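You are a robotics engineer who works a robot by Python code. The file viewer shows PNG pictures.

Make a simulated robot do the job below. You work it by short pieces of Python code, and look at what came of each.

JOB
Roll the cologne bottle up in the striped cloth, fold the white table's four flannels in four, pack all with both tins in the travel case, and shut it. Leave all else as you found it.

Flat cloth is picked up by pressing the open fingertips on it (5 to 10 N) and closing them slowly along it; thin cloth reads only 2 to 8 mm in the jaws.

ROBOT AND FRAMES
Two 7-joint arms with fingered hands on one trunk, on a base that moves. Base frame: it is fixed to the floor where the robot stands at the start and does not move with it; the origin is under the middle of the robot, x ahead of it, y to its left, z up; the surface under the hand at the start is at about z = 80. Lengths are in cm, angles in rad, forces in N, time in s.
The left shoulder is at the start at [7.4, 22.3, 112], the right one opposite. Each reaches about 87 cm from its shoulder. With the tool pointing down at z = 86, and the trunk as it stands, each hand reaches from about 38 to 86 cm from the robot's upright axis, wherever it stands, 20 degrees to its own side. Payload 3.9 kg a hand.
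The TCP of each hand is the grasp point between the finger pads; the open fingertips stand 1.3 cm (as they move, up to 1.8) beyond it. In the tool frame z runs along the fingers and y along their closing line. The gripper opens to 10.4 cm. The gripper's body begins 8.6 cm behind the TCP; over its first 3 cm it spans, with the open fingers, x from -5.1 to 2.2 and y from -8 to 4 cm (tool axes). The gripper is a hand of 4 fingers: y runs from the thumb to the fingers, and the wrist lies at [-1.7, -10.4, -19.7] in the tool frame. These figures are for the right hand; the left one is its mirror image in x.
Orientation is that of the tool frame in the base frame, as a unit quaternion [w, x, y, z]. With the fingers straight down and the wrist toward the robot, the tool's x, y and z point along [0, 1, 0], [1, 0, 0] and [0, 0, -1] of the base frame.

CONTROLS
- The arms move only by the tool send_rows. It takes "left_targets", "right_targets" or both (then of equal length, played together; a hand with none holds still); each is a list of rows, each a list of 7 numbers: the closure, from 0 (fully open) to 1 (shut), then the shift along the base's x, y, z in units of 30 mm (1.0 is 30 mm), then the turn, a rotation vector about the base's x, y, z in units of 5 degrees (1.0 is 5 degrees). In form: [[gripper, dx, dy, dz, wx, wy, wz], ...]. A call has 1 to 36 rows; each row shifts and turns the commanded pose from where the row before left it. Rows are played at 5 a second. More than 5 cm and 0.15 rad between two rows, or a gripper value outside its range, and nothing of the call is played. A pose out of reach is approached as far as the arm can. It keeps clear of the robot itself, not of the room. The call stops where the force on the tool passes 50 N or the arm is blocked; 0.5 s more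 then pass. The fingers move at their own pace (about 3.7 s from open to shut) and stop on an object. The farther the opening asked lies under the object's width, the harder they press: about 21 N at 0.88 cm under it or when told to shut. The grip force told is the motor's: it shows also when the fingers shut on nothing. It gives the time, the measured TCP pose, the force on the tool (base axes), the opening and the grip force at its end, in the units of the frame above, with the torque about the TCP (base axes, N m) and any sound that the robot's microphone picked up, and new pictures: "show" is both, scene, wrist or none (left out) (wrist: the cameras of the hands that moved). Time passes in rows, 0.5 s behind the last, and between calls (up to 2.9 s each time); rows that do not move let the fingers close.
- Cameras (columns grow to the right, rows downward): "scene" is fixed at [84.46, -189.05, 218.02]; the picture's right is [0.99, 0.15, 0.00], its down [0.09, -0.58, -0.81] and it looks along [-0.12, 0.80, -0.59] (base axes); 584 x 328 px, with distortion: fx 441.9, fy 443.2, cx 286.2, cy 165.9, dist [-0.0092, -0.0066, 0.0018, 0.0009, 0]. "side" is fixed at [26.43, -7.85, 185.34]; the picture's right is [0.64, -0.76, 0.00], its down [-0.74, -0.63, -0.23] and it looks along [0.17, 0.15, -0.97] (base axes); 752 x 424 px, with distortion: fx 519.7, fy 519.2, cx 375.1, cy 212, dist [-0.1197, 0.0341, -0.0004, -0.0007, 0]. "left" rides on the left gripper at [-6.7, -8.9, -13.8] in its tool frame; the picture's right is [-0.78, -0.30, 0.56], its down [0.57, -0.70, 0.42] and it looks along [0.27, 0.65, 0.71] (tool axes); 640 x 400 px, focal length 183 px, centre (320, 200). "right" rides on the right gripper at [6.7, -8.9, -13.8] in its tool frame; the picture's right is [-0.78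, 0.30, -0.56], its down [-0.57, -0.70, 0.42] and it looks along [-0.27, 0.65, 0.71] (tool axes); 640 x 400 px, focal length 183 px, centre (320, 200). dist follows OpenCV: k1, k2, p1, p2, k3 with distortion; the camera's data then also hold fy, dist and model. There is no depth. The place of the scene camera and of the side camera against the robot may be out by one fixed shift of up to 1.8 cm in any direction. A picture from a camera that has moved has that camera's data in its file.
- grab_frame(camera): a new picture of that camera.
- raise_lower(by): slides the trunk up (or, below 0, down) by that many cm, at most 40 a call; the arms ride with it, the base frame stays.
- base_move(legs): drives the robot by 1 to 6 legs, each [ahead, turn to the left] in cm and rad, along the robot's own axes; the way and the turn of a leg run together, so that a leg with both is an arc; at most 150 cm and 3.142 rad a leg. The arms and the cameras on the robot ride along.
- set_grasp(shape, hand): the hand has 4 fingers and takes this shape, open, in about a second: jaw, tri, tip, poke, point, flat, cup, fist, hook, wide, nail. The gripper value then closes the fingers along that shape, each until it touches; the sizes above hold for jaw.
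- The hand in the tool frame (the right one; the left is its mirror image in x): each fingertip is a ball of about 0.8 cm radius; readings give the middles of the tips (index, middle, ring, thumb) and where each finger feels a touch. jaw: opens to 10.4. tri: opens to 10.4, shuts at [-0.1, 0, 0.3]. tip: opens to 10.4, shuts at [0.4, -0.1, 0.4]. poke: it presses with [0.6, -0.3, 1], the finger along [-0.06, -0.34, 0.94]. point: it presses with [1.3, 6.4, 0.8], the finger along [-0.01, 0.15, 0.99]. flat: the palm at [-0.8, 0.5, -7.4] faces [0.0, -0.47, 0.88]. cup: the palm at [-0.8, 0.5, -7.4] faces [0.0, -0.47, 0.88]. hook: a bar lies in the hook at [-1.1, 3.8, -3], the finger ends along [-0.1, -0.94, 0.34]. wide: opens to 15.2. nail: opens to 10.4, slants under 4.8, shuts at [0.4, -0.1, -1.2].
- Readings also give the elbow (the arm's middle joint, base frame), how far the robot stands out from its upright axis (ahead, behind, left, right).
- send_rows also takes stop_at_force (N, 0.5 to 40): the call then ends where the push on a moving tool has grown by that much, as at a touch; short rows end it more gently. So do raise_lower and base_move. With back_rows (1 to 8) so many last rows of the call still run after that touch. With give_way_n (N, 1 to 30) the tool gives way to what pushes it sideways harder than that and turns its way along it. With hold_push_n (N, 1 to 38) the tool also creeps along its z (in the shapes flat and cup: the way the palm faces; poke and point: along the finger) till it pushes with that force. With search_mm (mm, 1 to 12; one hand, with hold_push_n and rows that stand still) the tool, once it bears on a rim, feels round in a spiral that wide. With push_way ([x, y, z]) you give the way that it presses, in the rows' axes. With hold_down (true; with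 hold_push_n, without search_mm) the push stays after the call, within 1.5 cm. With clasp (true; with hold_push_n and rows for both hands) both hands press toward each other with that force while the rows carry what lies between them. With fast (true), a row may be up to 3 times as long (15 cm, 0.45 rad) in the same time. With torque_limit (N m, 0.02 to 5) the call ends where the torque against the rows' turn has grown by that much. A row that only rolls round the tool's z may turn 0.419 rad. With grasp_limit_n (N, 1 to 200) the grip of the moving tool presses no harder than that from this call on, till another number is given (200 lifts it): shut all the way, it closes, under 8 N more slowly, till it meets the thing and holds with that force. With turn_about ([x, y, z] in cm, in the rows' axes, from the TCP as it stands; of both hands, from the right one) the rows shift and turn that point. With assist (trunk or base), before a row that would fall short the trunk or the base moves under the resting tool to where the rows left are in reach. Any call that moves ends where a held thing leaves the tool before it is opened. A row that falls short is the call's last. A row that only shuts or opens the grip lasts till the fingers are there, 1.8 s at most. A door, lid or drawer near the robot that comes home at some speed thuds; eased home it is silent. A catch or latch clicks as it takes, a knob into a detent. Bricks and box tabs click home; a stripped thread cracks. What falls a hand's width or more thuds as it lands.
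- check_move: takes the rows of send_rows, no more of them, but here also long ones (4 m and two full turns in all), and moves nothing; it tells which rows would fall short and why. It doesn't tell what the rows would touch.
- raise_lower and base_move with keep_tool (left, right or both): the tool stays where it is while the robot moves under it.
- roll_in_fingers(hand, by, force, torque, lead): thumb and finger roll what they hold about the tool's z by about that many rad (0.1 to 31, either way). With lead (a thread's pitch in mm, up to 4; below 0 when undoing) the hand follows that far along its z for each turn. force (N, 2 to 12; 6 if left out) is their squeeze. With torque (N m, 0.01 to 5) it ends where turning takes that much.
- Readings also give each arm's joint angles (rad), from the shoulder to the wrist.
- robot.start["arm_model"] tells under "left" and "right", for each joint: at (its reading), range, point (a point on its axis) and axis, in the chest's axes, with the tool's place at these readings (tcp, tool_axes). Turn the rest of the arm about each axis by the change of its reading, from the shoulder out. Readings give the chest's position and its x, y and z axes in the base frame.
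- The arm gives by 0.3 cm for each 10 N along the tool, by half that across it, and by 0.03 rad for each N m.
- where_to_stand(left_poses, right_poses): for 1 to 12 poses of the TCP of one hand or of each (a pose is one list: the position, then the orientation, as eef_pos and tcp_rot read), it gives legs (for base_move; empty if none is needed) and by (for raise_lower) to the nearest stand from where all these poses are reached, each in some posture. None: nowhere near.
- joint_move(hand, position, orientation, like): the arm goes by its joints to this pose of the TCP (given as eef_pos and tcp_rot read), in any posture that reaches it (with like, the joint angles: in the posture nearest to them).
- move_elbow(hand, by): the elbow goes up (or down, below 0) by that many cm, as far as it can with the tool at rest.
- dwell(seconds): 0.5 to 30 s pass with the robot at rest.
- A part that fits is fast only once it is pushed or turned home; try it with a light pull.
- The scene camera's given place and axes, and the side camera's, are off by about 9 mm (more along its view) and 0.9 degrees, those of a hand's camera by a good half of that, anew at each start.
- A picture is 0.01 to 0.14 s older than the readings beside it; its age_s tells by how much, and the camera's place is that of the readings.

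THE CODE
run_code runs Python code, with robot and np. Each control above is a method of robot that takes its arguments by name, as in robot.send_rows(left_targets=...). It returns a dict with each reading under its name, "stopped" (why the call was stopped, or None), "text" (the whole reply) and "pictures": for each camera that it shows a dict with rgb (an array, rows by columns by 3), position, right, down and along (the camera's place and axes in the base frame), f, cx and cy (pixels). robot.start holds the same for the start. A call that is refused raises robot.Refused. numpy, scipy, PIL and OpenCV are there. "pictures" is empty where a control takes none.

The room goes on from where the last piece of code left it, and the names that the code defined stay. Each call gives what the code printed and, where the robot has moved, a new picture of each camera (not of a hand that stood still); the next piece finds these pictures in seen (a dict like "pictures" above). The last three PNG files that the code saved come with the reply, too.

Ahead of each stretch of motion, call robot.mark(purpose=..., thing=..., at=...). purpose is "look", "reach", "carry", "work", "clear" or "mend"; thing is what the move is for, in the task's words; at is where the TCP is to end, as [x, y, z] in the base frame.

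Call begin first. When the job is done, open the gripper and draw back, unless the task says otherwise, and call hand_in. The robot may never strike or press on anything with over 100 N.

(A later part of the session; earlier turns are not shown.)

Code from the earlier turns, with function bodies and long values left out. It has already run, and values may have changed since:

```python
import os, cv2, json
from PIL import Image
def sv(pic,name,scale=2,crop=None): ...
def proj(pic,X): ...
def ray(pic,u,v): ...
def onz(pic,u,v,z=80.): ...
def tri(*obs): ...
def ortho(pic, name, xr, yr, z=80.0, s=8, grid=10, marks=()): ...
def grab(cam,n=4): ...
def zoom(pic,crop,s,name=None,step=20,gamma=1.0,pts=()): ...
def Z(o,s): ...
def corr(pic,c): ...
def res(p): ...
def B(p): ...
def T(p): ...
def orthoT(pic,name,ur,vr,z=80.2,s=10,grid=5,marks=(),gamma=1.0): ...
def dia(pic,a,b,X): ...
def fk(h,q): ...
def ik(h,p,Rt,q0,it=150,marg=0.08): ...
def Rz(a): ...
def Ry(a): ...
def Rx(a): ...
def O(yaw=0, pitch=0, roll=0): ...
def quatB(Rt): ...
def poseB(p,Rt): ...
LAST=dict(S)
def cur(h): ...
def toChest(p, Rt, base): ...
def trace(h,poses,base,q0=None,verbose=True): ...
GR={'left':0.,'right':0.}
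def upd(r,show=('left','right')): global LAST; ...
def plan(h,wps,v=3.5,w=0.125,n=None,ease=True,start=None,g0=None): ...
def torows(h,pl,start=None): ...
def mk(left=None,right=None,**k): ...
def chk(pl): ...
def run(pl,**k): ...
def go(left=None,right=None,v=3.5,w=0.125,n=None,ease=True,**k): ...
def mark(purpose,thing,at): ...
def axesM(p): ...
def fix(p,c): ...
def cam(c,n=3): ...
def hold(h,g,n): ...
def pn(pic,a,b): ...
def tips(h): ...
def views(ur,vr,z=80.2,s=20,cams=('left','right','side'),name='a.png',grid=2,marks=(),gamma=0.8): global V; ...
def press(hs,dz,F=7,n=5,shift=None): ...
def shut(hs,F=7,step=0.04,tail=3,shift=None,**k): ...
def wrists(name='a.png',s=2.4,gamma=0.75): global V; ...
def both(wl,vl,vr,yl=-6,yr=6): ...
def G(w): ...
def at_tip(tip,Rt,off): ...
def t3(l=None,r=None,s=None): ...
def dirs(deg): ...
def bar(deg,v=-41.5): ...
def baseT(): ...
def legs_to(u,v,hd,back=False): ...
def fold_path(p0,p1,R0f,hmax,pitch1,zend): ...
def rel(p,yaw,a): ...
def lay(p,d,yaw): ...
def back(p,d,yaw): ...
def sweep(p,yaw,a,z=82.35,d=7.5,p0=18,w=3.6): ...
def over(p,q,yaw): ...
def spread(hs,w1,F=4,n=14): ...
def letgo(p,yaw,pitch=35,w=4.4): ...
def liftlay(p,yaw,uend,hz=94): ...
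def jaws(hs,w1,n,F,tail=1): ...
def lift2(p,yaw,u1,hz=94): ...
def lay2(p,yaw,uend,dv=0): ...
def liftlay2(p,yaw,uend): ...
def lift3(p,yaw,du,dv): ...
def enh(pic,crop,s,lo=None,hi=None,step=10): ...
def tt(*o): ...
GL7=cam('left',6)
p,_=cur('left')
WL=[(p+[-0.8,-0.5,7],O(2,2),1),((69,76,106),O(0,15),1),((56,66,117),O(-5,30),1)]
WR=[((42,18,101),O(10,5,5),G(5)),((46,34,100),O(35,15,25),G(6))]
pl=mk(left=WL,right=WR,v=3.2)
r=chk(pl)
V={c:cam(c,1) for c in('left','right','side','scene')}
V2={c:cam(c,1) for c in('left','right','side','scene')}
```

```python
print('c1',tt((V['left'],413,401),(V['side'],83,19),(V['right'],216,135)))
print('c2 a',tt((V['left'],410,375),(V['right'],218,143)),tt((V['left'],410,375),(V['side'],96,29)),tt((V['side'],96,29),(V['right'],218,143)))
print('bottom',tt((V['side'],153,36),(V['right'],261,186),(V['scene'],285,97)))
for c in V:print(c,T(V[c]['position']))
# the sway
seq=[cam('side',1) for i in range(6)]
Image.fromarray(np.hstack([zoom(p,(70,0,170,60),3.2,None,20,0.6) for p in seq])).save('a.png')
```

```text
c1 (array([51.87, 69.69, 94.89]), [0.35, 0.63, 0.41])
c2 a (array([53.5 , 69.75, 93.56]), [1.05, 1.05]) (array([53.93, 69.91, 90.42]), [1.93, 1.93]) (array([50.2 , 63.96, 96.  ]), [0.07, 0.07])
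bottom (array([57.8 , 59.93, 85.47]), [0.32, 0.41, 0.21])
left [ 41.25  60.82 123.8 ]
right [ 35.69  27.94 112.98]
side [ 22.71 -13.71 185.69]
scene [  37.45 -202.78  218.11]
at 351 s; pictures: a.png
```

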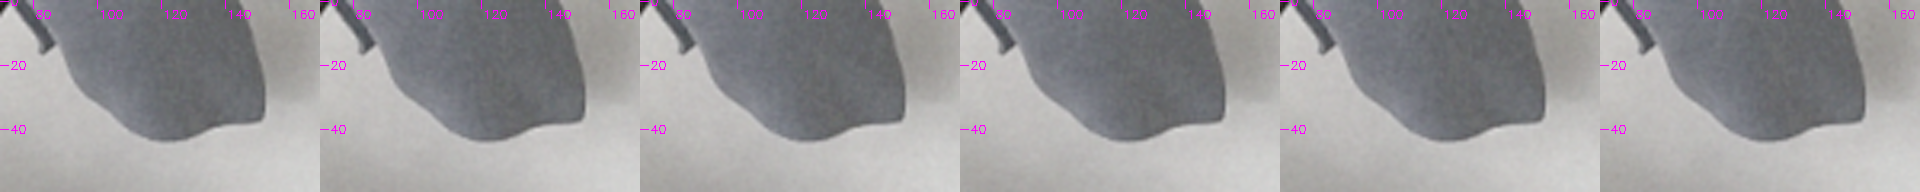

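```python
V={c:cam(c,4) for c in('left','right','side','scene')}
Image.fromarray(np.hstack([zoom(V['left'],(300,260,520,400),5.5,None,10,0.5),zoom(V['right'],(195,70,285,210),5.5,None,10,0.55)])).save('a.png')
Image.fromarray(np.hstack([zoom(V['side'],(60,0,170,60),10,None,10,0.55),zoom(V['scene'],(265,60,305,100),15,None,10,0.6)])).save('b.png')
```

```text
at 351 s; pictures: a.png, b.png
```

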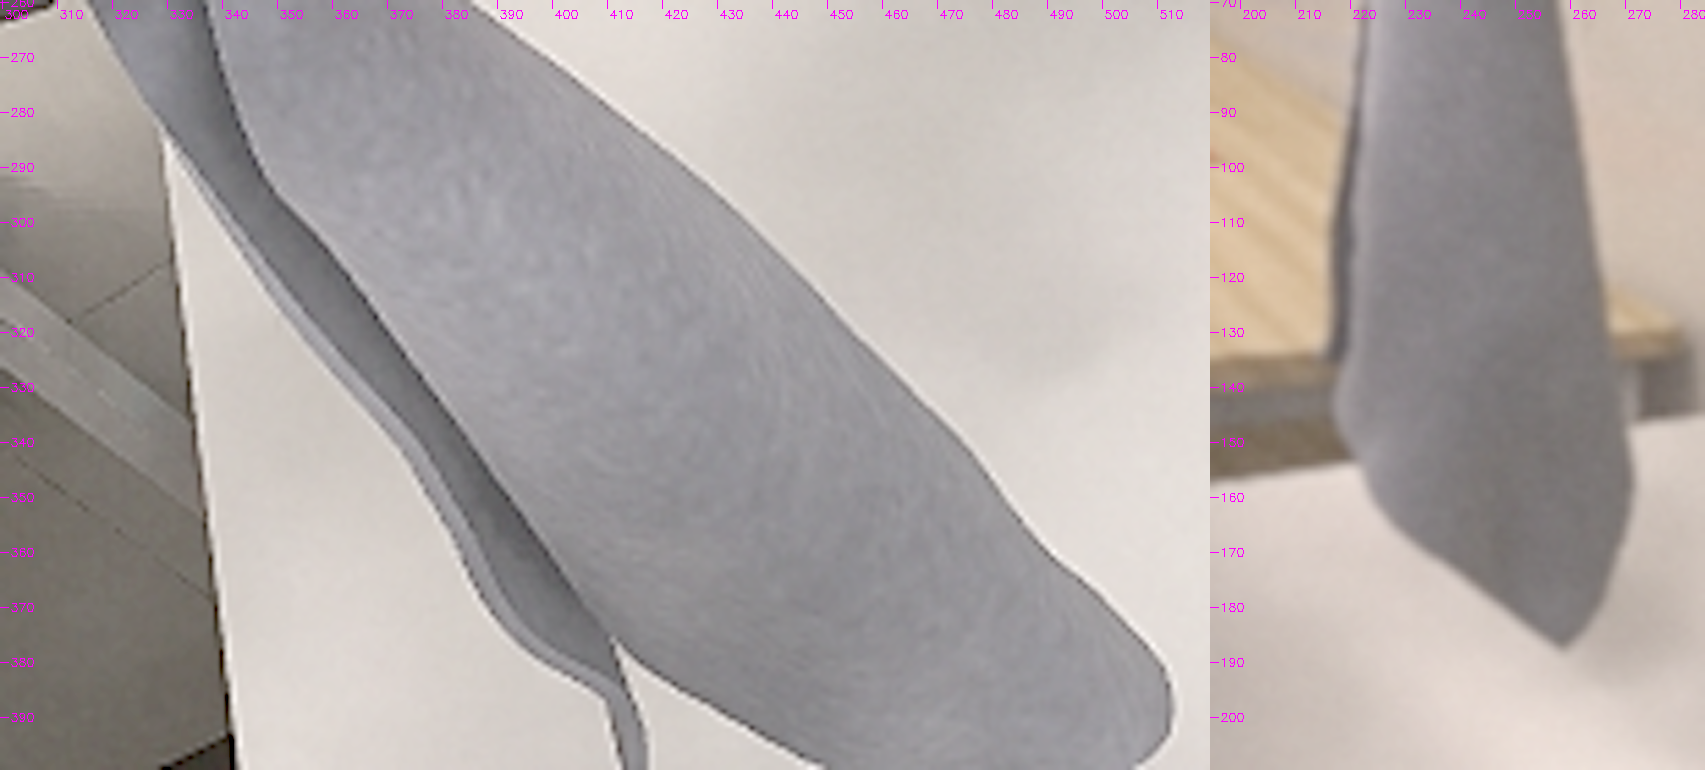

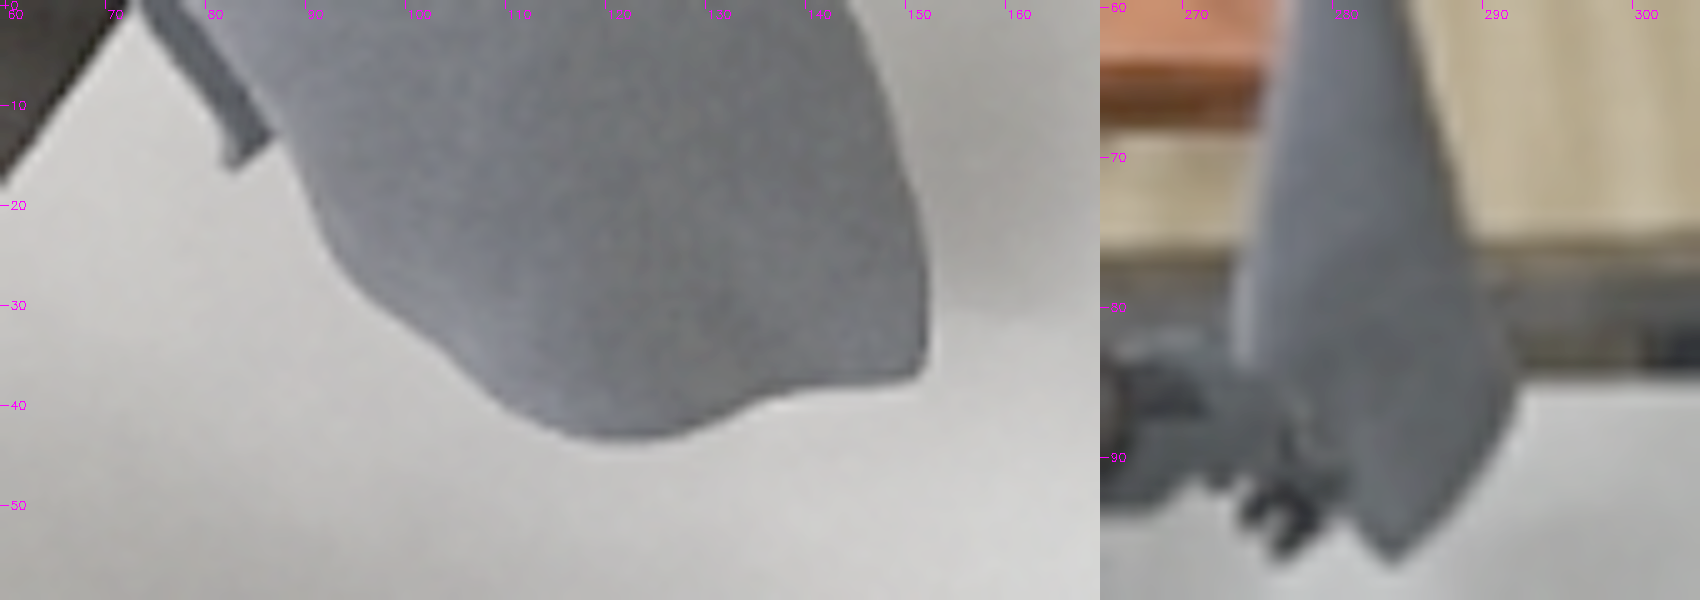

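```python
print('c1',tt((V['left'],415,402),(V['side'],82.5,16.5),(V['right'],215.5,135.5)),tt((V['side'],82.5,16.5),(V['right'],215.5,135.5)))
for z in(92,94,96,98):
    X=onz(V['left'],411,376,z);print('c2 ray',T(X),proj(V['side'],X),proj(V['right'],X))
for px in((410,387),(390,374),(375,343),(345,307)):
    print(px,[T(onz(V['left'],*px,z)).round(1).tolist() for z in(96,100,105)])
def HS(az,el=0):
    a_=np.radians(az);e_=np.radians(el);z=np.array([np.cos(a_)*np.cos(e_),np.sin(a_)*np.cos(e_),np.sin(e_)]);y=np.array([np.sin(a_),-np.cos(a_),0]);return np.c_[np.cross(y,z),y,z]
bs=baseT()
for c,az,el in(((52,69.7,96),20,0),((52,69.7,96),40,0),((62,55,99),40,0),((62,55,99),55,0),((62,55,104),45,20)):
    Rg=HS(az,el);c=np.array(c,float)
    o=trace('right',[(c-8*Rg[:,2],Rg),(c,Rg)],bs,verbose=False);print(c,az,el,[(q.round(2).tolist(),round(e,3)) for q,e in o])
for y in(15,30,45,60,90):
  for P_ in((66,50,120),(58,78,108),(50,78,83)):
    o=trace('left',[(P_,O(y,20))],bs,verbose=False);print('left',P_,y,o[0][0],round(o[0][1],3))
```

```text
c1 (array([51.93, 69.72, 94.92]), [0.18, 0.22, 0.2]) (array([51.73, 68.98, 95.39]), [0.04, 0.04])
c2 ray [55.17 70.02 92.  ] [96.2  11.11] [229.74 146.62]
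c2 ray [54.29 69.44 94.  ] [91.3  9.8] [226.72 139.88]
c2 ray [53.42 68.86 96.  ] [86.2   8.44] [223.4  132.45]
c2 ray [52.54 68.28 98.  ] [80.9   7.03] [219.73 124.24]
(410, 387) [[52.6, 69.5, 96.0], [51.0, 68.2, 100.0], [48.9, 66.7, 105.0]]
(390, 374) [[54.4, 71.3, 96.0], [52.5, 69.8, 100.0], [50.1, 67.9, 105.0]]
(375, 343) [[58.3, 72.0, 96.0], [55.8, 70.4, 100.0], [52.7, 68.4, 105.0]]
(345, 307) [[66.0, 75.7, 96.0], [62.5, 73.6, 100.0], [58.0, 70.9, 105.0]]
[52.  69.7 96. ] 20 0 [([-0.22, -0.31, -1.1, 1.41, -1.79, -1.07, 2.92], np.float64(0.167)), ([0.21, -0.32, -1.1, 1.24, -1.42, -1.2, 2.92], np.float64(0.204))]
[52.  69.7 96. ] 40 0 [([-0.33, -0.19, -0.89, 1.61, -1.75, -0.48, 2.92], np.float64(0.134)), ([0.0, -0.31, -0.93, 1.36, -1.57, -0.65, 2.92], np.float64(0.107))]
[62. 55. 99.] 40 0 [([-0.18, -0.32, -0.49, 1.64, -1.34, -0.12, 2.55], np.float64(0.001)), ([0.12, -0.31, -0.47, 1.36, -1.58, -0.25, 2.92], np.float64(0.016))]
[62. 55. 99.] 55 0 [([0.0, -0.12, -0.5, 1.82, 0.16, -0.32, 1.32], np.float64(0.0)), ([0.17, -0.25, -0.51, 1.5, -0.25, -0.19, 1.68], np.float64(0.0))]
[ 62.  55. 104.] 45 20 [([-0.11, -0.29, -0.52, 1.76, 0.61, 0.07, 0.85], np.float64(0.0)), ([0.14, -0.32, -0.38, 1.64, 1.83, 0.05, -0.31], np.float64(0.001))]
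left (66, 50, 120) 15 [ 1.81  0.94 -1.5   1.79  0.93 -1.61  1.73] 0.0
left (58, 78, 108) 15 [ 0.08  1.22 -0.08  2.39  0.37 -1.53  1.23] 0.0
left (50, 78, 83) 15 [-0.44 -0.3  -0.01  2.17 -0.52 -0.77  0.31] 0.0
left (66, 50, 120) 30 [ 1.92  0.8  -1.62  1.64  1.08 -1.75  1.9 ] 0.0
left (58, 78, 108) 30 [ 0.44  1.53 -0.5   2.39  0.52 -1.68  1.7 ] 0.0
left (50, 78, 83) 30 [-0.34  0.51 -0.38  2.11 -0.63 -1.3   1.36] 0.0
left (66, 50, 120) 45 [ 2.04  0.64 -1.77  1.43  1.3  -1.84  2.05] 0.0
left (58, 78, 108) 45 [ 1.12  1.58 -1.19  2.35  0.71 -1.84  2.03] 0.0
left (50, 78, 83) 45 [ 0.01  0.92 -0.77  2.1  -0.3  -1.77  1.9 ] 0.0
left (66, 50, 120) 60 [ 2.15  0.42 -1.99  1.14  1.59 -1.87  2.13] 0.0
left (58, 78, 108) 60 [ 1.74  1.47 -1.82  2.24  1.01 -1.91  2.33] 0.0
left (50, 78, 83) 60 [ 0.    0.58 -0.6   1.94 -0.49 -1.92  1.79] 0.0
left (66, 50, 120) 90 [ 2.18  0.1  -2.49  0.71  2.21 -1.93  2.23] 0.154
left (58, 78, 108) 90 [ 2.08  1.12 -2.19  1.9   1.61 -1.93  2.7 ] 0.0
left (50, 78, 83) 90 [ 0.13 -0.12 -0.07  1.55 -1.1  -1.93  1.67] 0.0
at 351 s; pictures: none, as the robot has not moved
```

```python
Rg=HS(50,-15);c=np.array([56.6,57.1,98.4])
WL=[((62,56,120),O(25,30),1)]
WR=[((45,41,101),HS(65,-40),G(4.6)),(c-11*Rg[:,2],Rg,G(4))]
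pl=mk(left=WL,right=WR,v=3,n=15)
r=chk(pl)
p2={'right':plan('right',[(c,Rg,G(4))],start=pl['right'][-1][:2],g0=G(4))}
p2['left']=[pl['left'][-1]]*len(p2['right'])
r2=chk({h:pl[h]+p2[h] for h in pl})
print([x[0].round(1).tolist() for x in pl['right']][::3])
```

```text
15 rows: every row is in reach
left fingertips at the last pose, as now bent (base frame): [[48.8, 69.0, 120.3], [47.6, 70.5, 120.3], [45.9, 71.6, 120.2], [47.1, 68.7, 120.0]]
right fingertips at the last pose, as now bent (base frame): [[40.7, 58.1, 102.1], [40.4, 57.6, 100.1], [40.1, 56.7, 98.1], [33.8, 61.2, 101.2]]
20 rows: every row is in reach
left fingertips at the last pose, as now bent (base frame): [[48.8, 69.0, 120.3], [47.6, 70.5, 120.3], [45.9, 71.6, 120.2], [47.1, 68.7, 120.0]]
right fingertips at the last pose, as now bent (base frame): [[45.4, 67.6, 99.3], [45.2, 67.1, 97.3], [44.9, 66.3, 95.2], [38.6, 70.7, 98.3]]
[[45.9, 34.1, 100.1], [45.3, 35.4, 100.4], [45.0, 38.1, 100.8], [45.0, 41.4, 101.0], [47.9, 46.4, 101.2]]
at 351 s; pictures: scene, side
```

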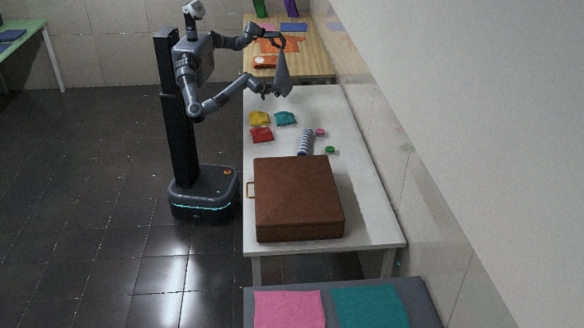

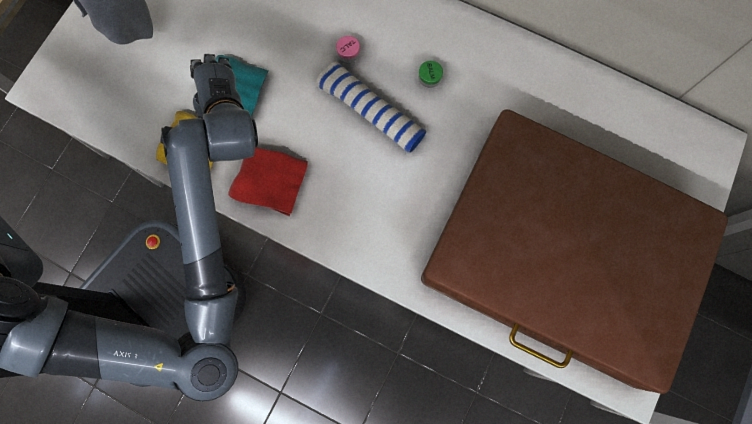

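```python
mark('reach','grey flannel',pl['right'][-1][0])
run(pl)
```

```text
t 355.2 stopped: None
  left [ 62.    55.96 120.04] z [ 0.46  0.21 -0.86] y [0.78 0.36 0.51] F [-0.    0.41 -0.7 ] w 0.77 gf 20.8 elb [ 39.54  83.52 124.4 ]
  right [ 49.85  48.98 101.26] z [ 0.63  0.74 -0.25] y [ 0.76 -0.65  0.  ] F [-1.07 -0.16  0.8 ] w 4.03 gf 0.0 elb [-0.72 30.61 91.  ]
   > left joints allow a turn about the tool's z of: [4.712, -1.047]
   > right joints allow a turn about the tool's z of: [0.524, -5.76]
at 355 s; pictures: scene, right, left, side
```

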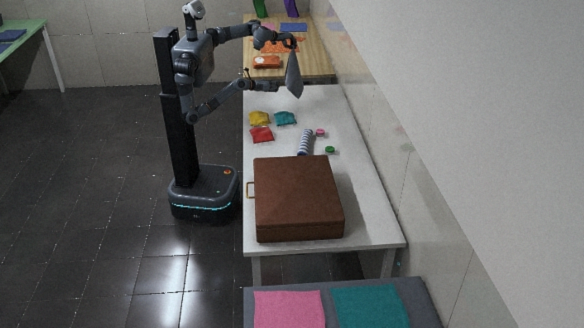

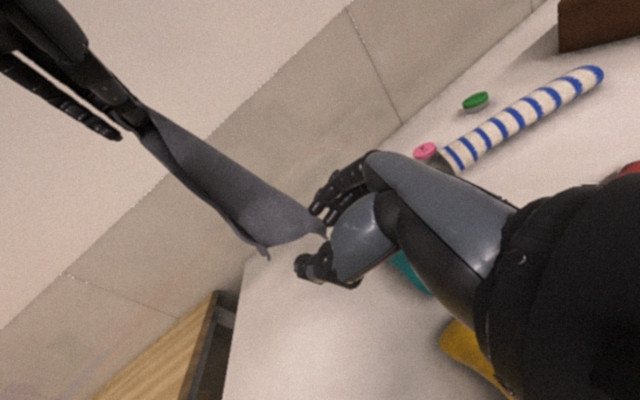

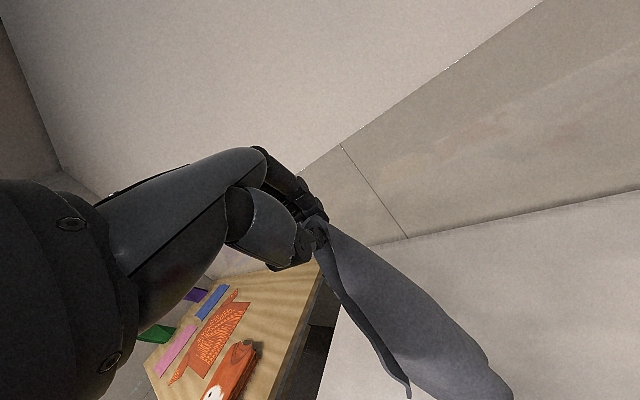

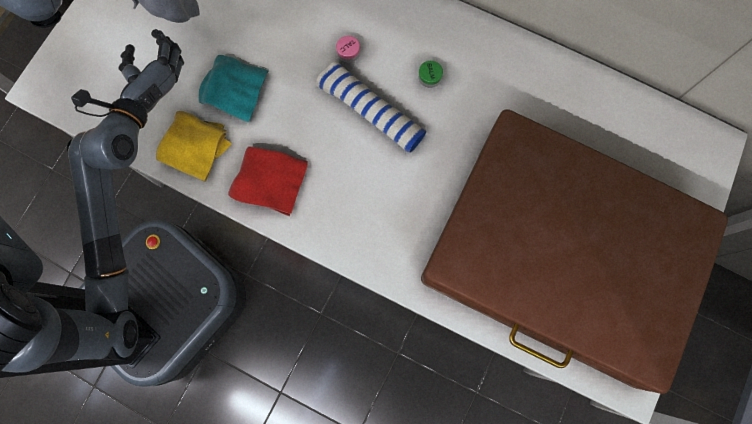

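```python
def settle(c='side',n=14):
    a_=cam(c,1)['rgb'].astype(float)
    for i in range(n):
        b_=cam(c,1)['rgb'].astype(float);d=cv2.blur(np.abs(a_-b_).mean(2),(5,5)).max();a_=b_
        if d<9:break
    print('settle',i,round(d,1))
settle('right')
V={c:cam(c,3) for c in('left','right','side','scene')}
Image.fromarray(zoom(V['right'],(160,0,480,320),4.5,None,20,0.55)).save('a.png')
Image.fromarray(np.hstack([zoom(V['left'],(300,240,560,400),4,None,20,0.5),zoom(V['side'],(100,0,240,100),6.4,None,10,0.55)])).save('b.png')
```

```text
settle 0 5.7
at 356 s; pictures: a.png, b.png
```

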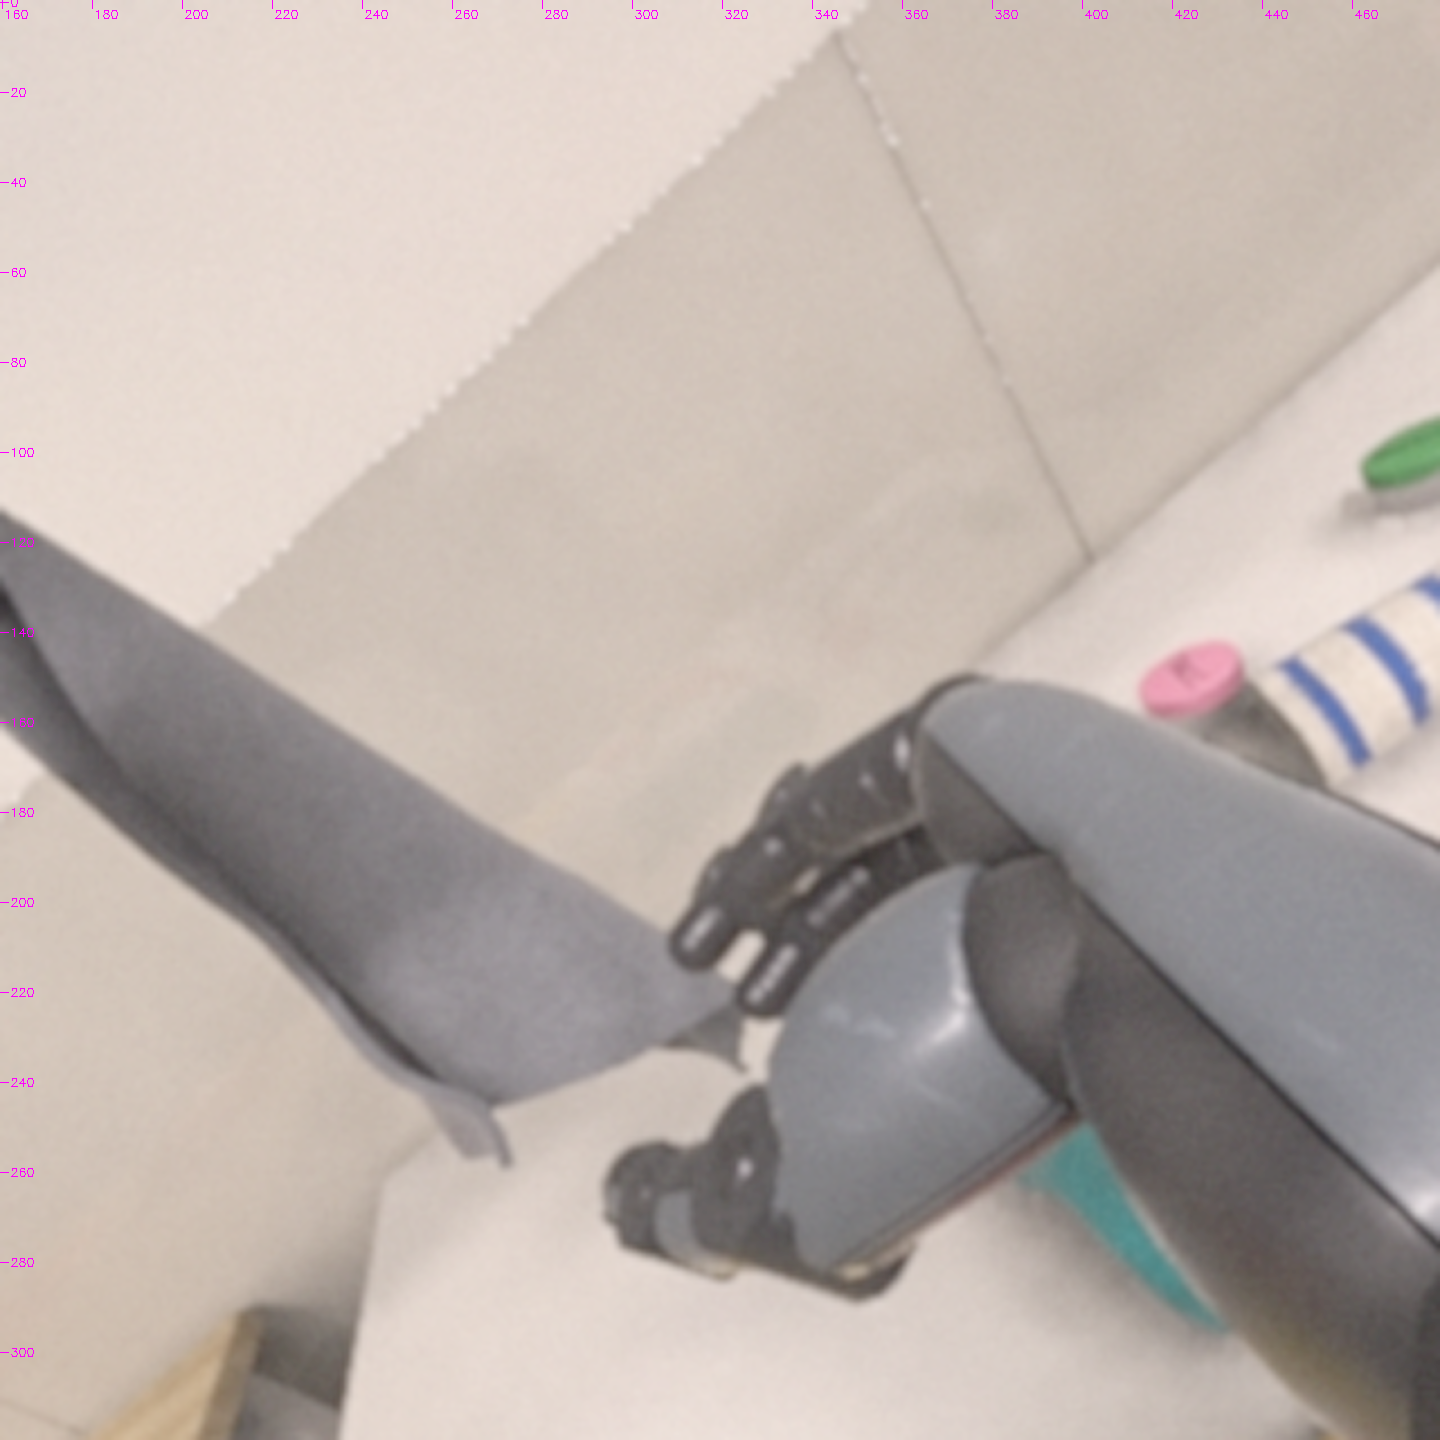

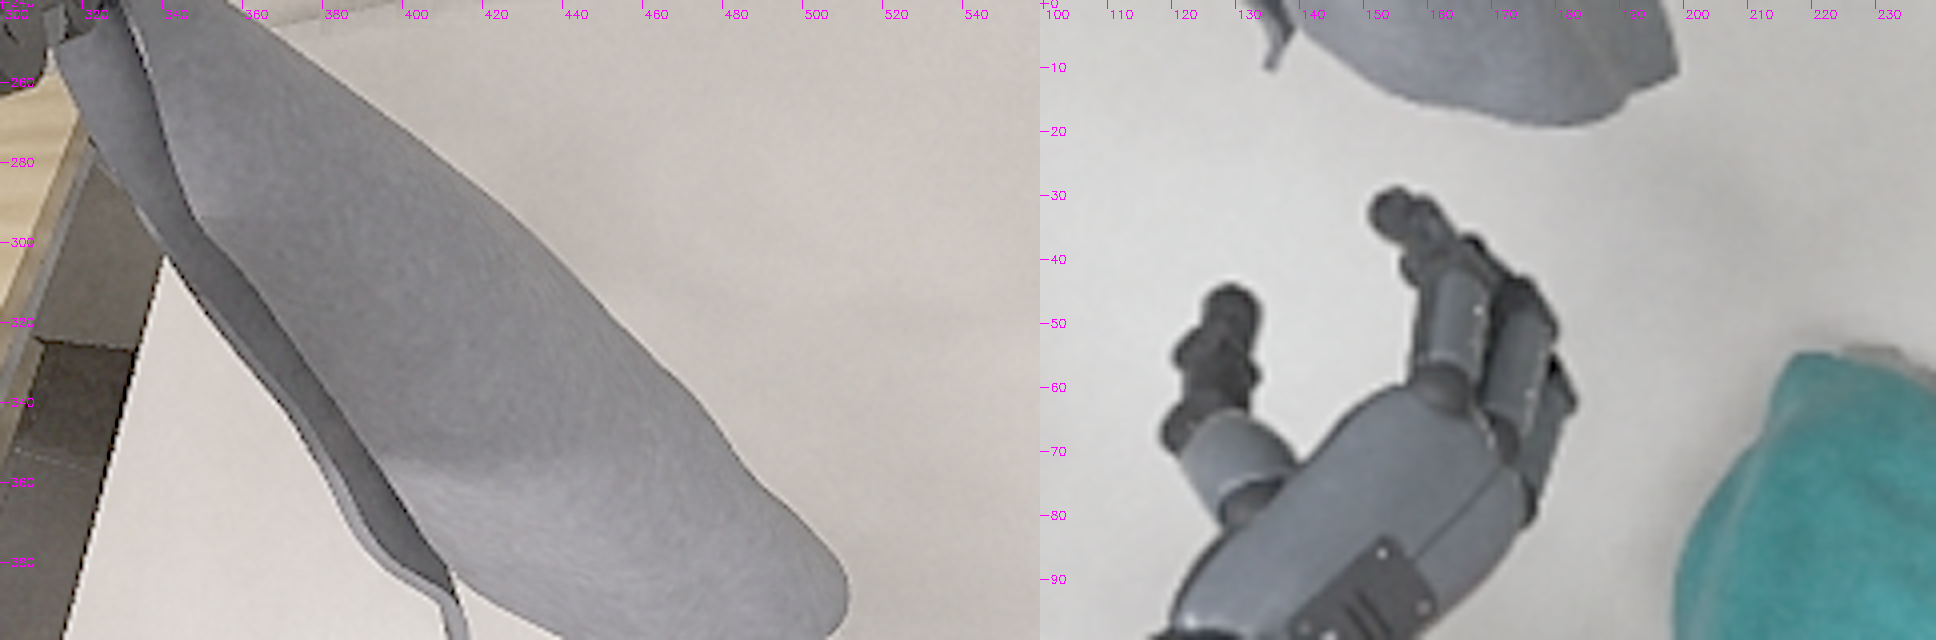

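```python
print('tip',tt((V['right'],272.5,258),(V['side'],135.3,10)),tt((V['right'],265,256),(V['side'],135.3,10)))
def epi(p1,px,p2,zs):
    return [(z,T(onz(p1,*px,z)).round(1).tolist(),proj(p2,onz(p1,*px,z)).round(1).tolist()) for z in zs]
for px in((409,390),(392,376),(375,343),(411,382),(416,399)):
    print('L',px,epi(V['left'],px,V['right'],(97,99,101,103,105)))
Image.fromarray(np.hstack([enh(V['right'],(225,205,295,270),13,60,190,5),enh(V['left'],(370,340,440,400),14,20,150,5)[:840].repeat(1,0) if False else cv2.resize(enh(V['left'],(370,335,440,400),13,20,150,5),(910,845))])).save('a.png')
zoom(V['side'],(120,0,170,30),24,'b.png',5,0.6)
```

```text
tip (array([56.39, 56.6 , 98.81]), [0.06, 0.06]) (array([56.09, 56.44, 99.72]), [0.51, 0.51])
L (409, 390) [(97, [57.8, 58.6, 97.0], [271.5, 266.8]), (99, [57.4, 57.6, 99.0], [266.4, 257.1]), (101, [57.0, 56.7, 101.0], [260.8, 246.4]), (103, [56.6, 55.7, 103.0], [254.6, 234.5]), (105, [56.2, 54.7, 105.0], [247.6, 221.2])]
L (392, 376) [(97, [58.7, 60.9, 97.0], [260.2, 272.3]), (99, [58.2, 59.8, 99.0], [255.5, 262.8]), (101, [57.8, 58.6, 101.0], [250.3, 252.3]), (103, [57.3, 57.5, 103.0], [244.6, 240.7]), (105, [56.8, 56.4, 105.0], [238.1, 227.6])]
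L (375, 343) [(97, [62.1, 64.0, 97.0], [247.5, 269.4]), (99, [61.4, 62.6, 99.0], [243.5, 260.9]), (101, [60.7, 61.3, 101.0], [239.0, 251.5]), (103, [60.0, 60.0, 103.0], [234.1, 241.0]), (105, [59.3, 58.7, 105.0], [228.5, 229.2])]
L (411, 382) [(97, [58.6, 58.4, 97.0], [272.6, 262.1]), (99, [58.2, 57.4, 99.0], [267.6, 252.8]), (101, [57.7, 56.5, 101.0], [262.2, 242.4]), (103, [57.2, 55.5, 103.0], [256.1, 230.9]), (105, [56.8, 54.5, 105.0], [249.2, 218.0])]
L (416, 399) [(97, [57.2, 57.8, 97.0], [275.8, 266.1]), (99, [56.9, 56.9, 99.0], [270.5, 256.2]), (101, [56.5, 56.0, 101.0], [264.7, 245.3]), (103, [56.1, 55.0, 103.0], [258.3, 233.2]), (105, [55.7, 54.1, 105.0], [251.1, 219.7])]
at 356 s; pictures: a.png, b.png
```

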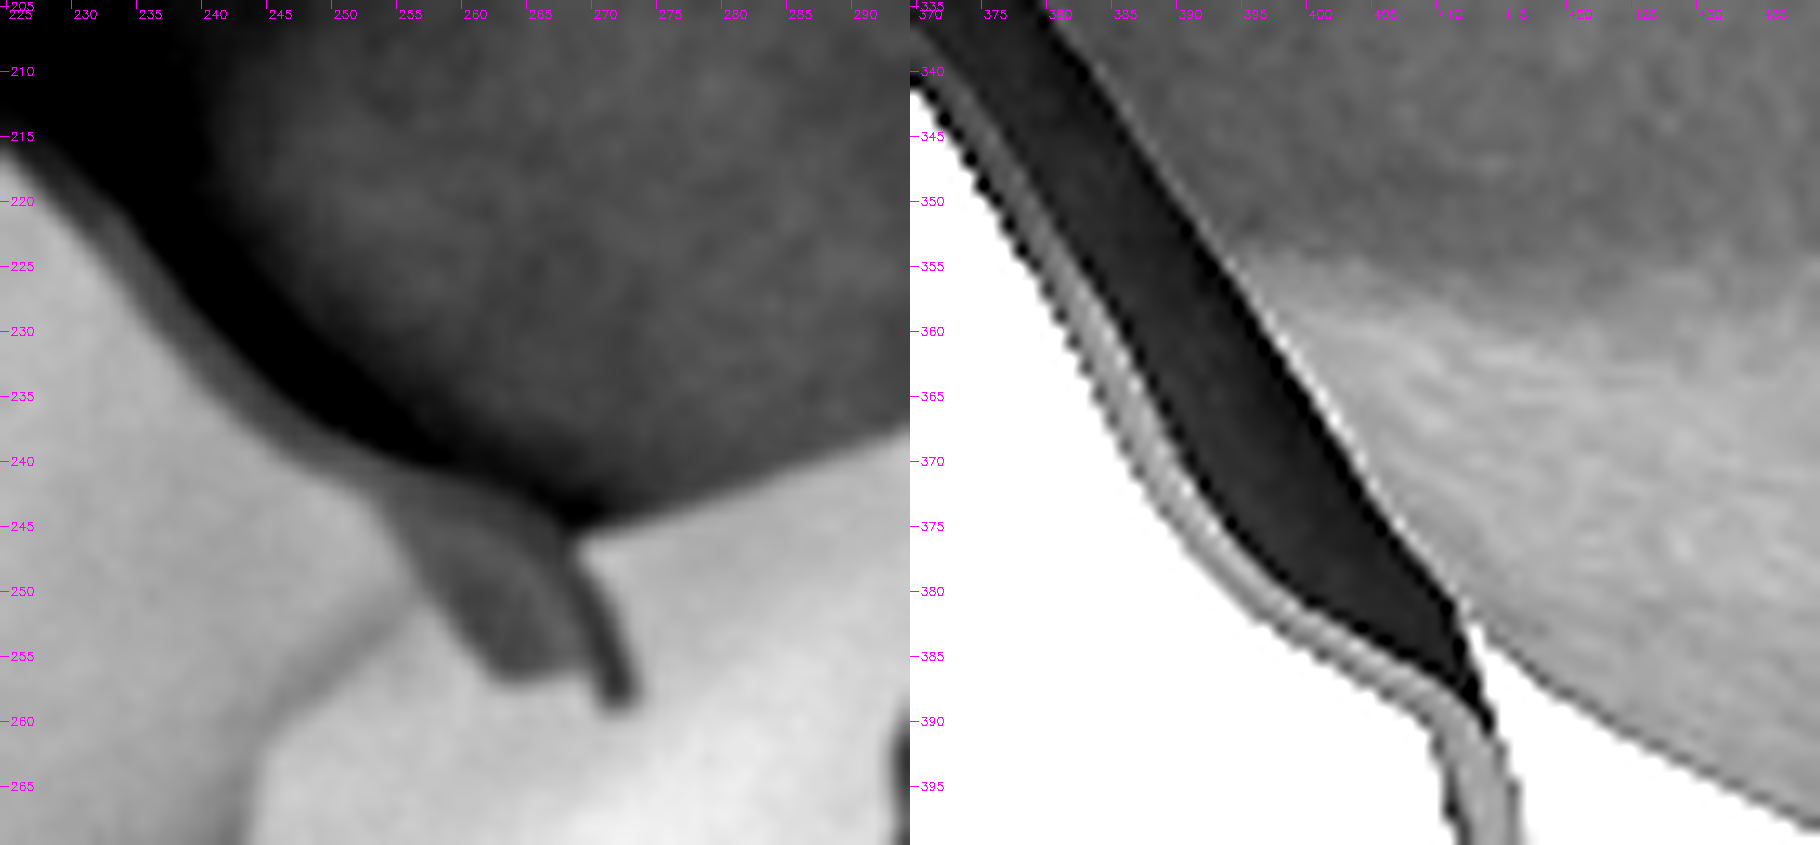

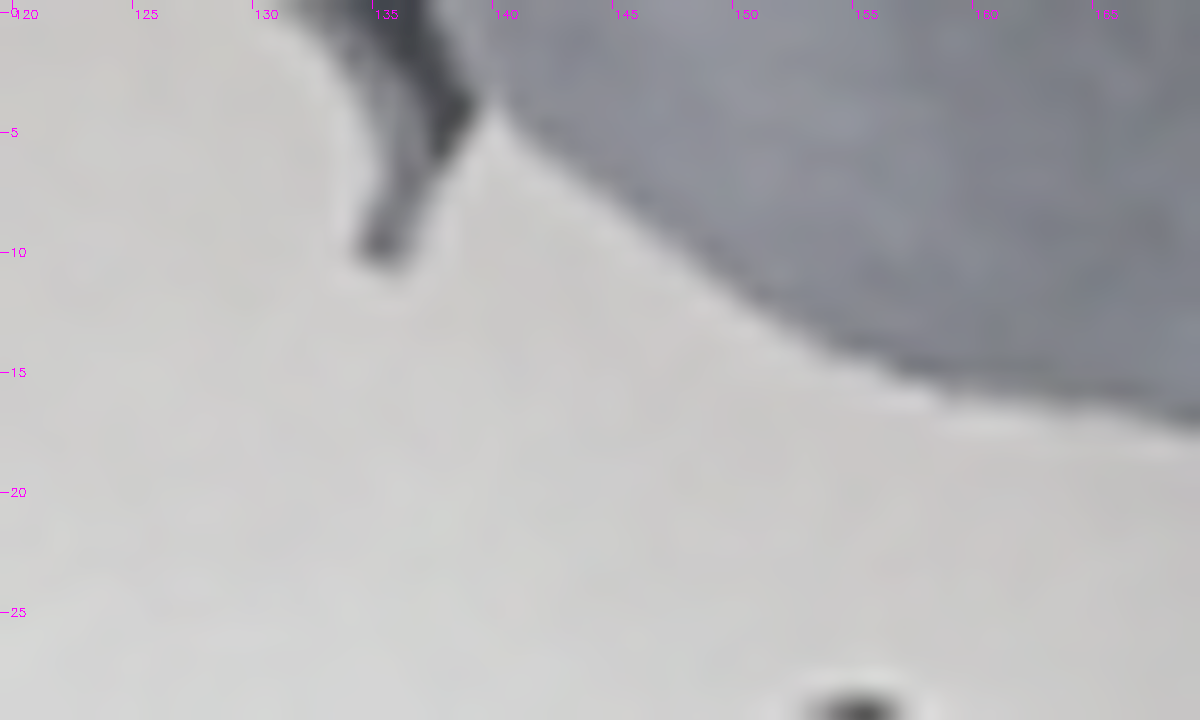

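```python
pc=np.array([57.9,57.4,100.3])
for az,el in((25,-15),(25,-25),(32,-15)):
    Rg=HS(az,el);w=2.6
    c=pc-0.35*Rg[:,2]-0.5*Rg[:,1]
    pl=mk(right=[(c-5.5*Rg[:,2],Rg,G(w)),(c,Rg,G(w))],v=2);print(az,el,c);chk(pl)
print(LAST['right_joint angles'],LAST['left_joint angles'])
```

```text
25 -15 [ 57.38  57.71 100.39]
8 rows: every row is in reach
right fingertips at the last pose, as now bent (base frame): [[44.6, 67.7, 101.2], [44.2, 67.4, 99.2], [43.5, 66.8, 97.3], [40.8, 71.9, 100.3]]
25 -25 [ 57.4   57.72 100.45]
9 rows: every row is in reach
right fingertips at the last pose, as now bent (base frame): [[44.7, 67.7, 101.1], [44.0, 67.3, 99.3], [43.1, 66.4, 97.6], [40.8, 71.9, 100.3]]
32 -15 [ 57.35  57.64 100.39]
8 rows: every row is in reach
right fingertips at the last pose, as now bent (base frame): [[44.8, 67.9, 101.2], [44.4, 67.6, 99.2], [43.8, 66.8, 97.3], [40.5, 71.6, 100.3]]
[-0.07, 0.122, -0.744, 2.117, -0.433, -0.684, 1.857] [1.442, 0.953, -1.168, 2.011, 0.529, -2.011, 1.714]
at 356 s; pictures: scene, side
```

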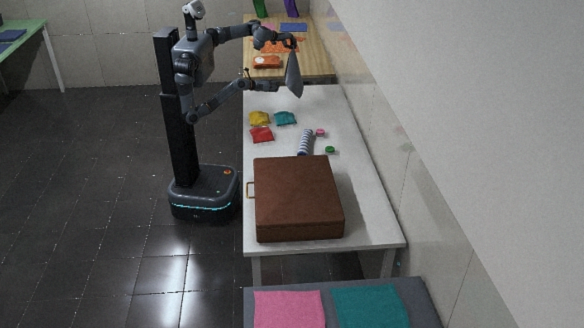

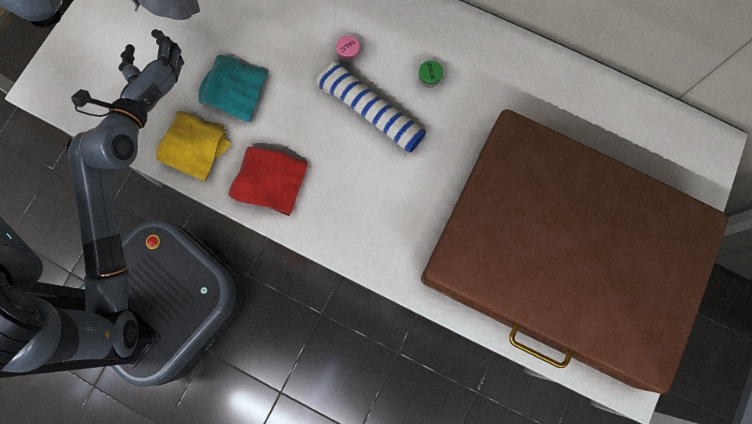

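```python
import inspect
print(cur('left'),cur('right'))
print(GR)
wrists('w.png')
```

```text
(array([ 62.  ,  55.96, 120.04]), array([[-0.42,  0.78,  0.46],
       [ 0.91,  0.36,  0.21],
       [ 0.  ,  0.51, -0.86]])) (array([ 49.85,  48.98, 101.26]), array([[ 0.16,  0.76,  0.63],
       [ 0.2 , -0.65,  0.74],
       [ 0.97,  0.  , -0.25]]))
{'left': 1.0, 'right': 0.6153846153846154}
at 356 s; pictures: w.png
```

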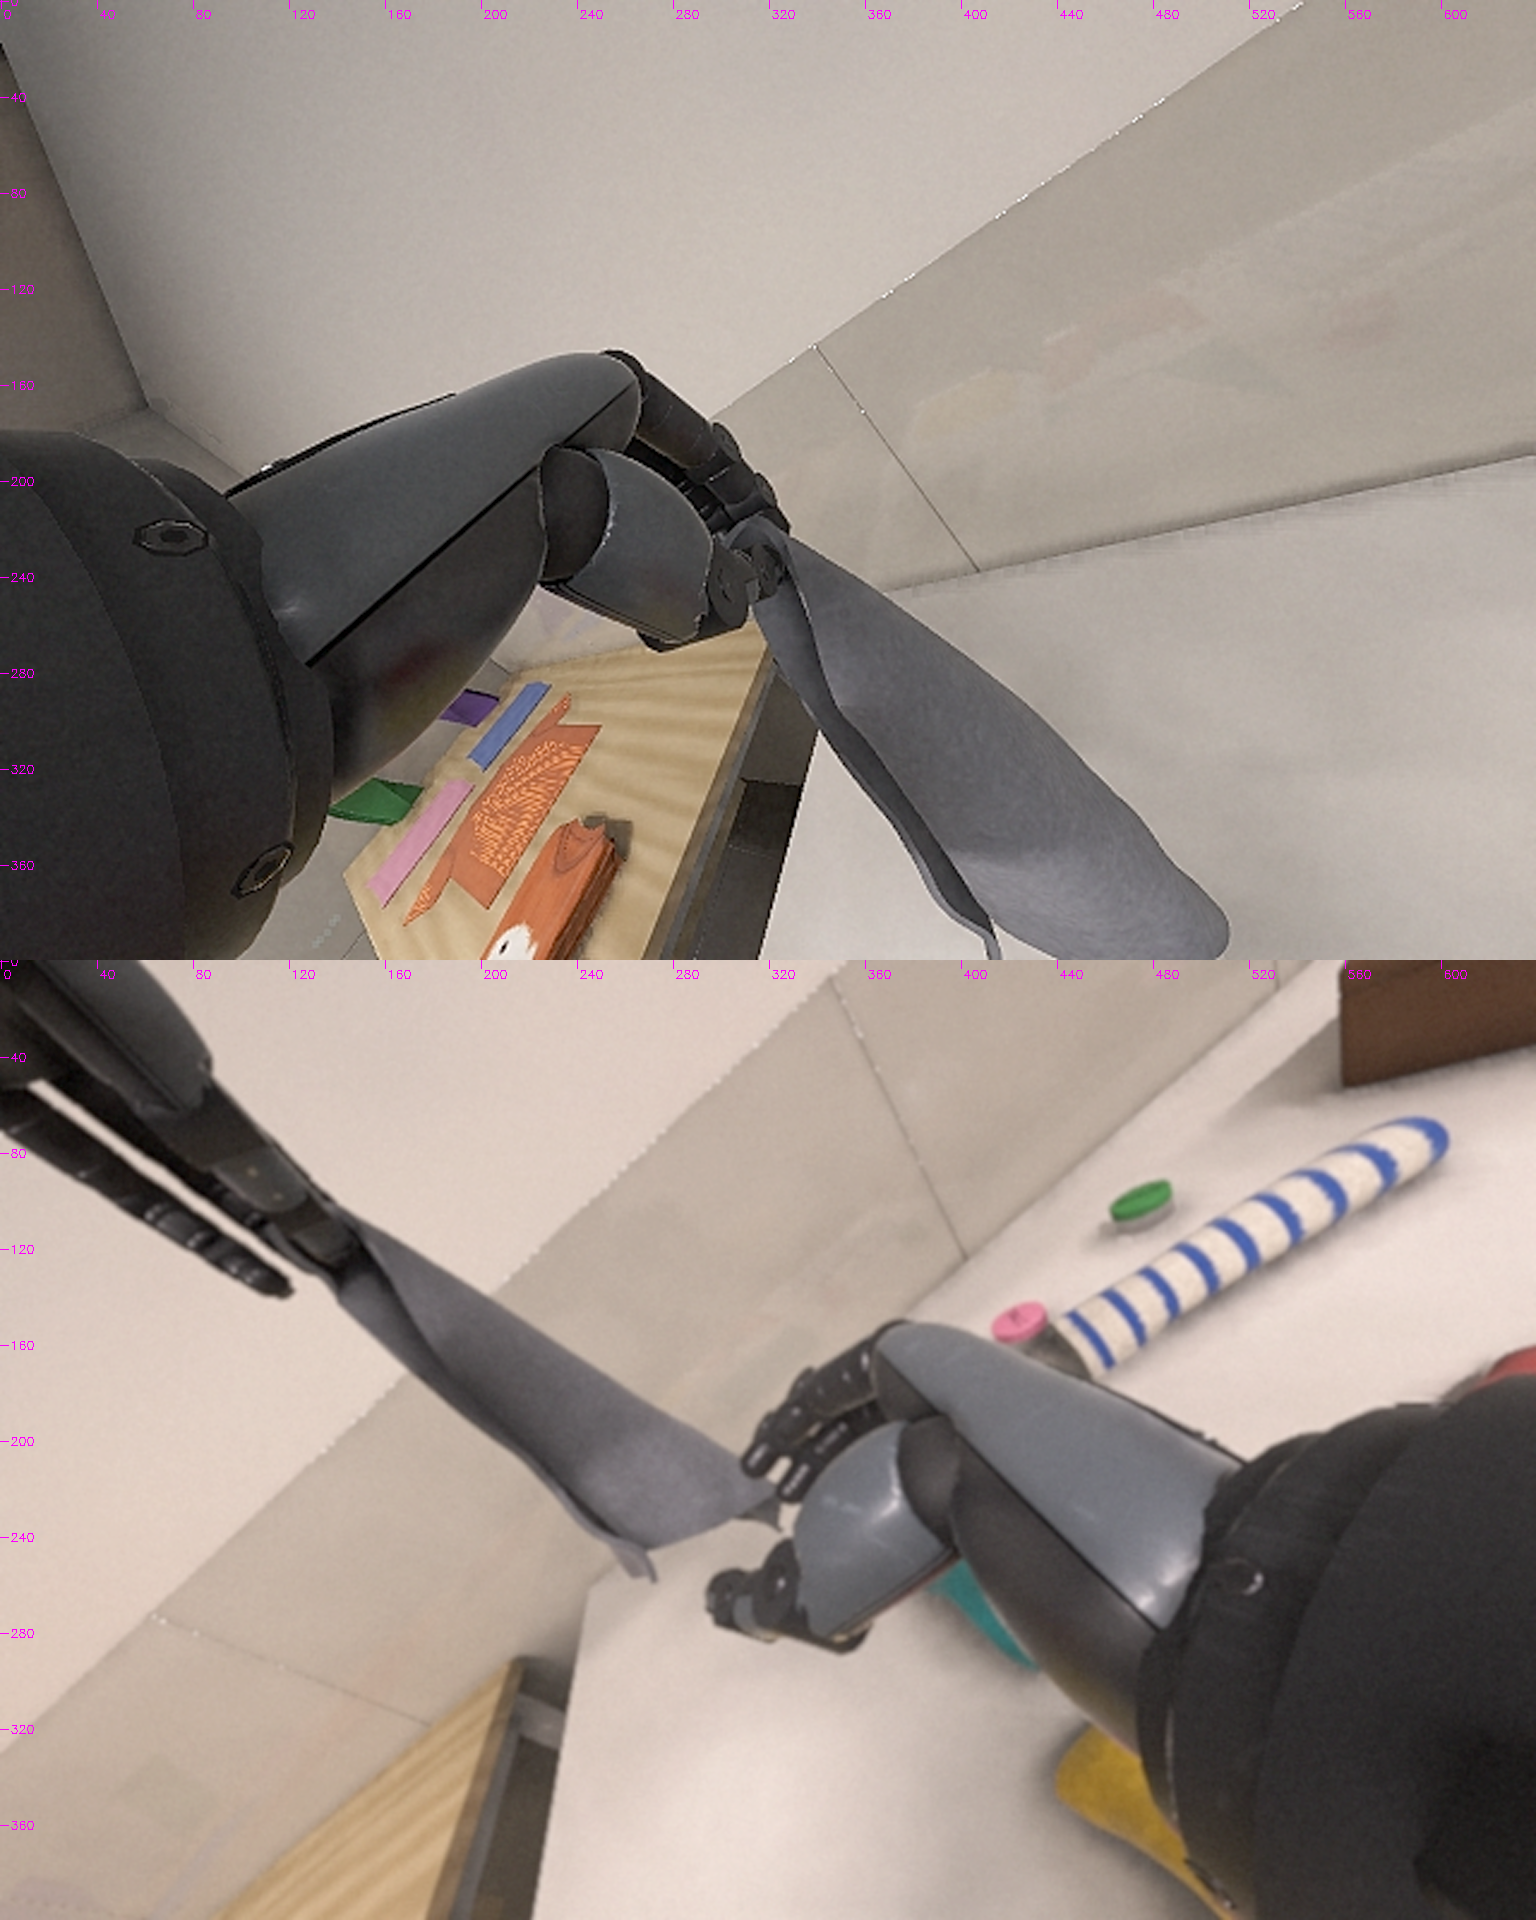

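```python
Rg=HS(25,-15)
c=np.array([57.38,57.71,100.39])
pre=c-5.5*Rg[:,2]
pl=mk(right=[(pre,Rg,G(2.6)),(c,Rg,G(2.6))],v=2.0)
r=chk(pl); print(r['text'][:200] if isinstance(r,dict) else r)
mark('reach','grey flannel',c)
r=run(pl)
print(cur('right')[0], tips('right'))
wrists('w.png')
```

```text
8 rows: every row is in reach
right fingertips at the last pose, as now bent (base frame): [[44.6, 67.7, 101.2], [44.2, 67.4, 99.2], [43.5, 66.8, 97.3], [40.8, 71.9, 100.3]]
every row is in reach
right fingertips at the last pose, as now bent (base frame): [[44.6, 67.7, 101.2], [44.2, 67.4, 99.2], [43.5, 66.8, 97.3], [40.8, 71.9, 100.3]]
t 359.1 stopped: None
  right [ 57.36  57.69 100.47] z [ 0.88  0.41 -0.26] y [ 0.42 -0.91 -0.  ] F [-0.75 -0.54  0.9 ] w 2.78 gf 0.1 elb [15.98 31.75 95.72]
   > right joints allow a turn about the tool's z of: [0.349, -3.84]
[ 57.36  57.69 100.47] [[ 58.77  56.07 101.27]
 [ 58.35  55.81  99.34]
 [ 57.66  55.49  97.49]
 [ 56.61  59.78 100.37]]
at 360 s; pictures: scene, right, side, w.png
```

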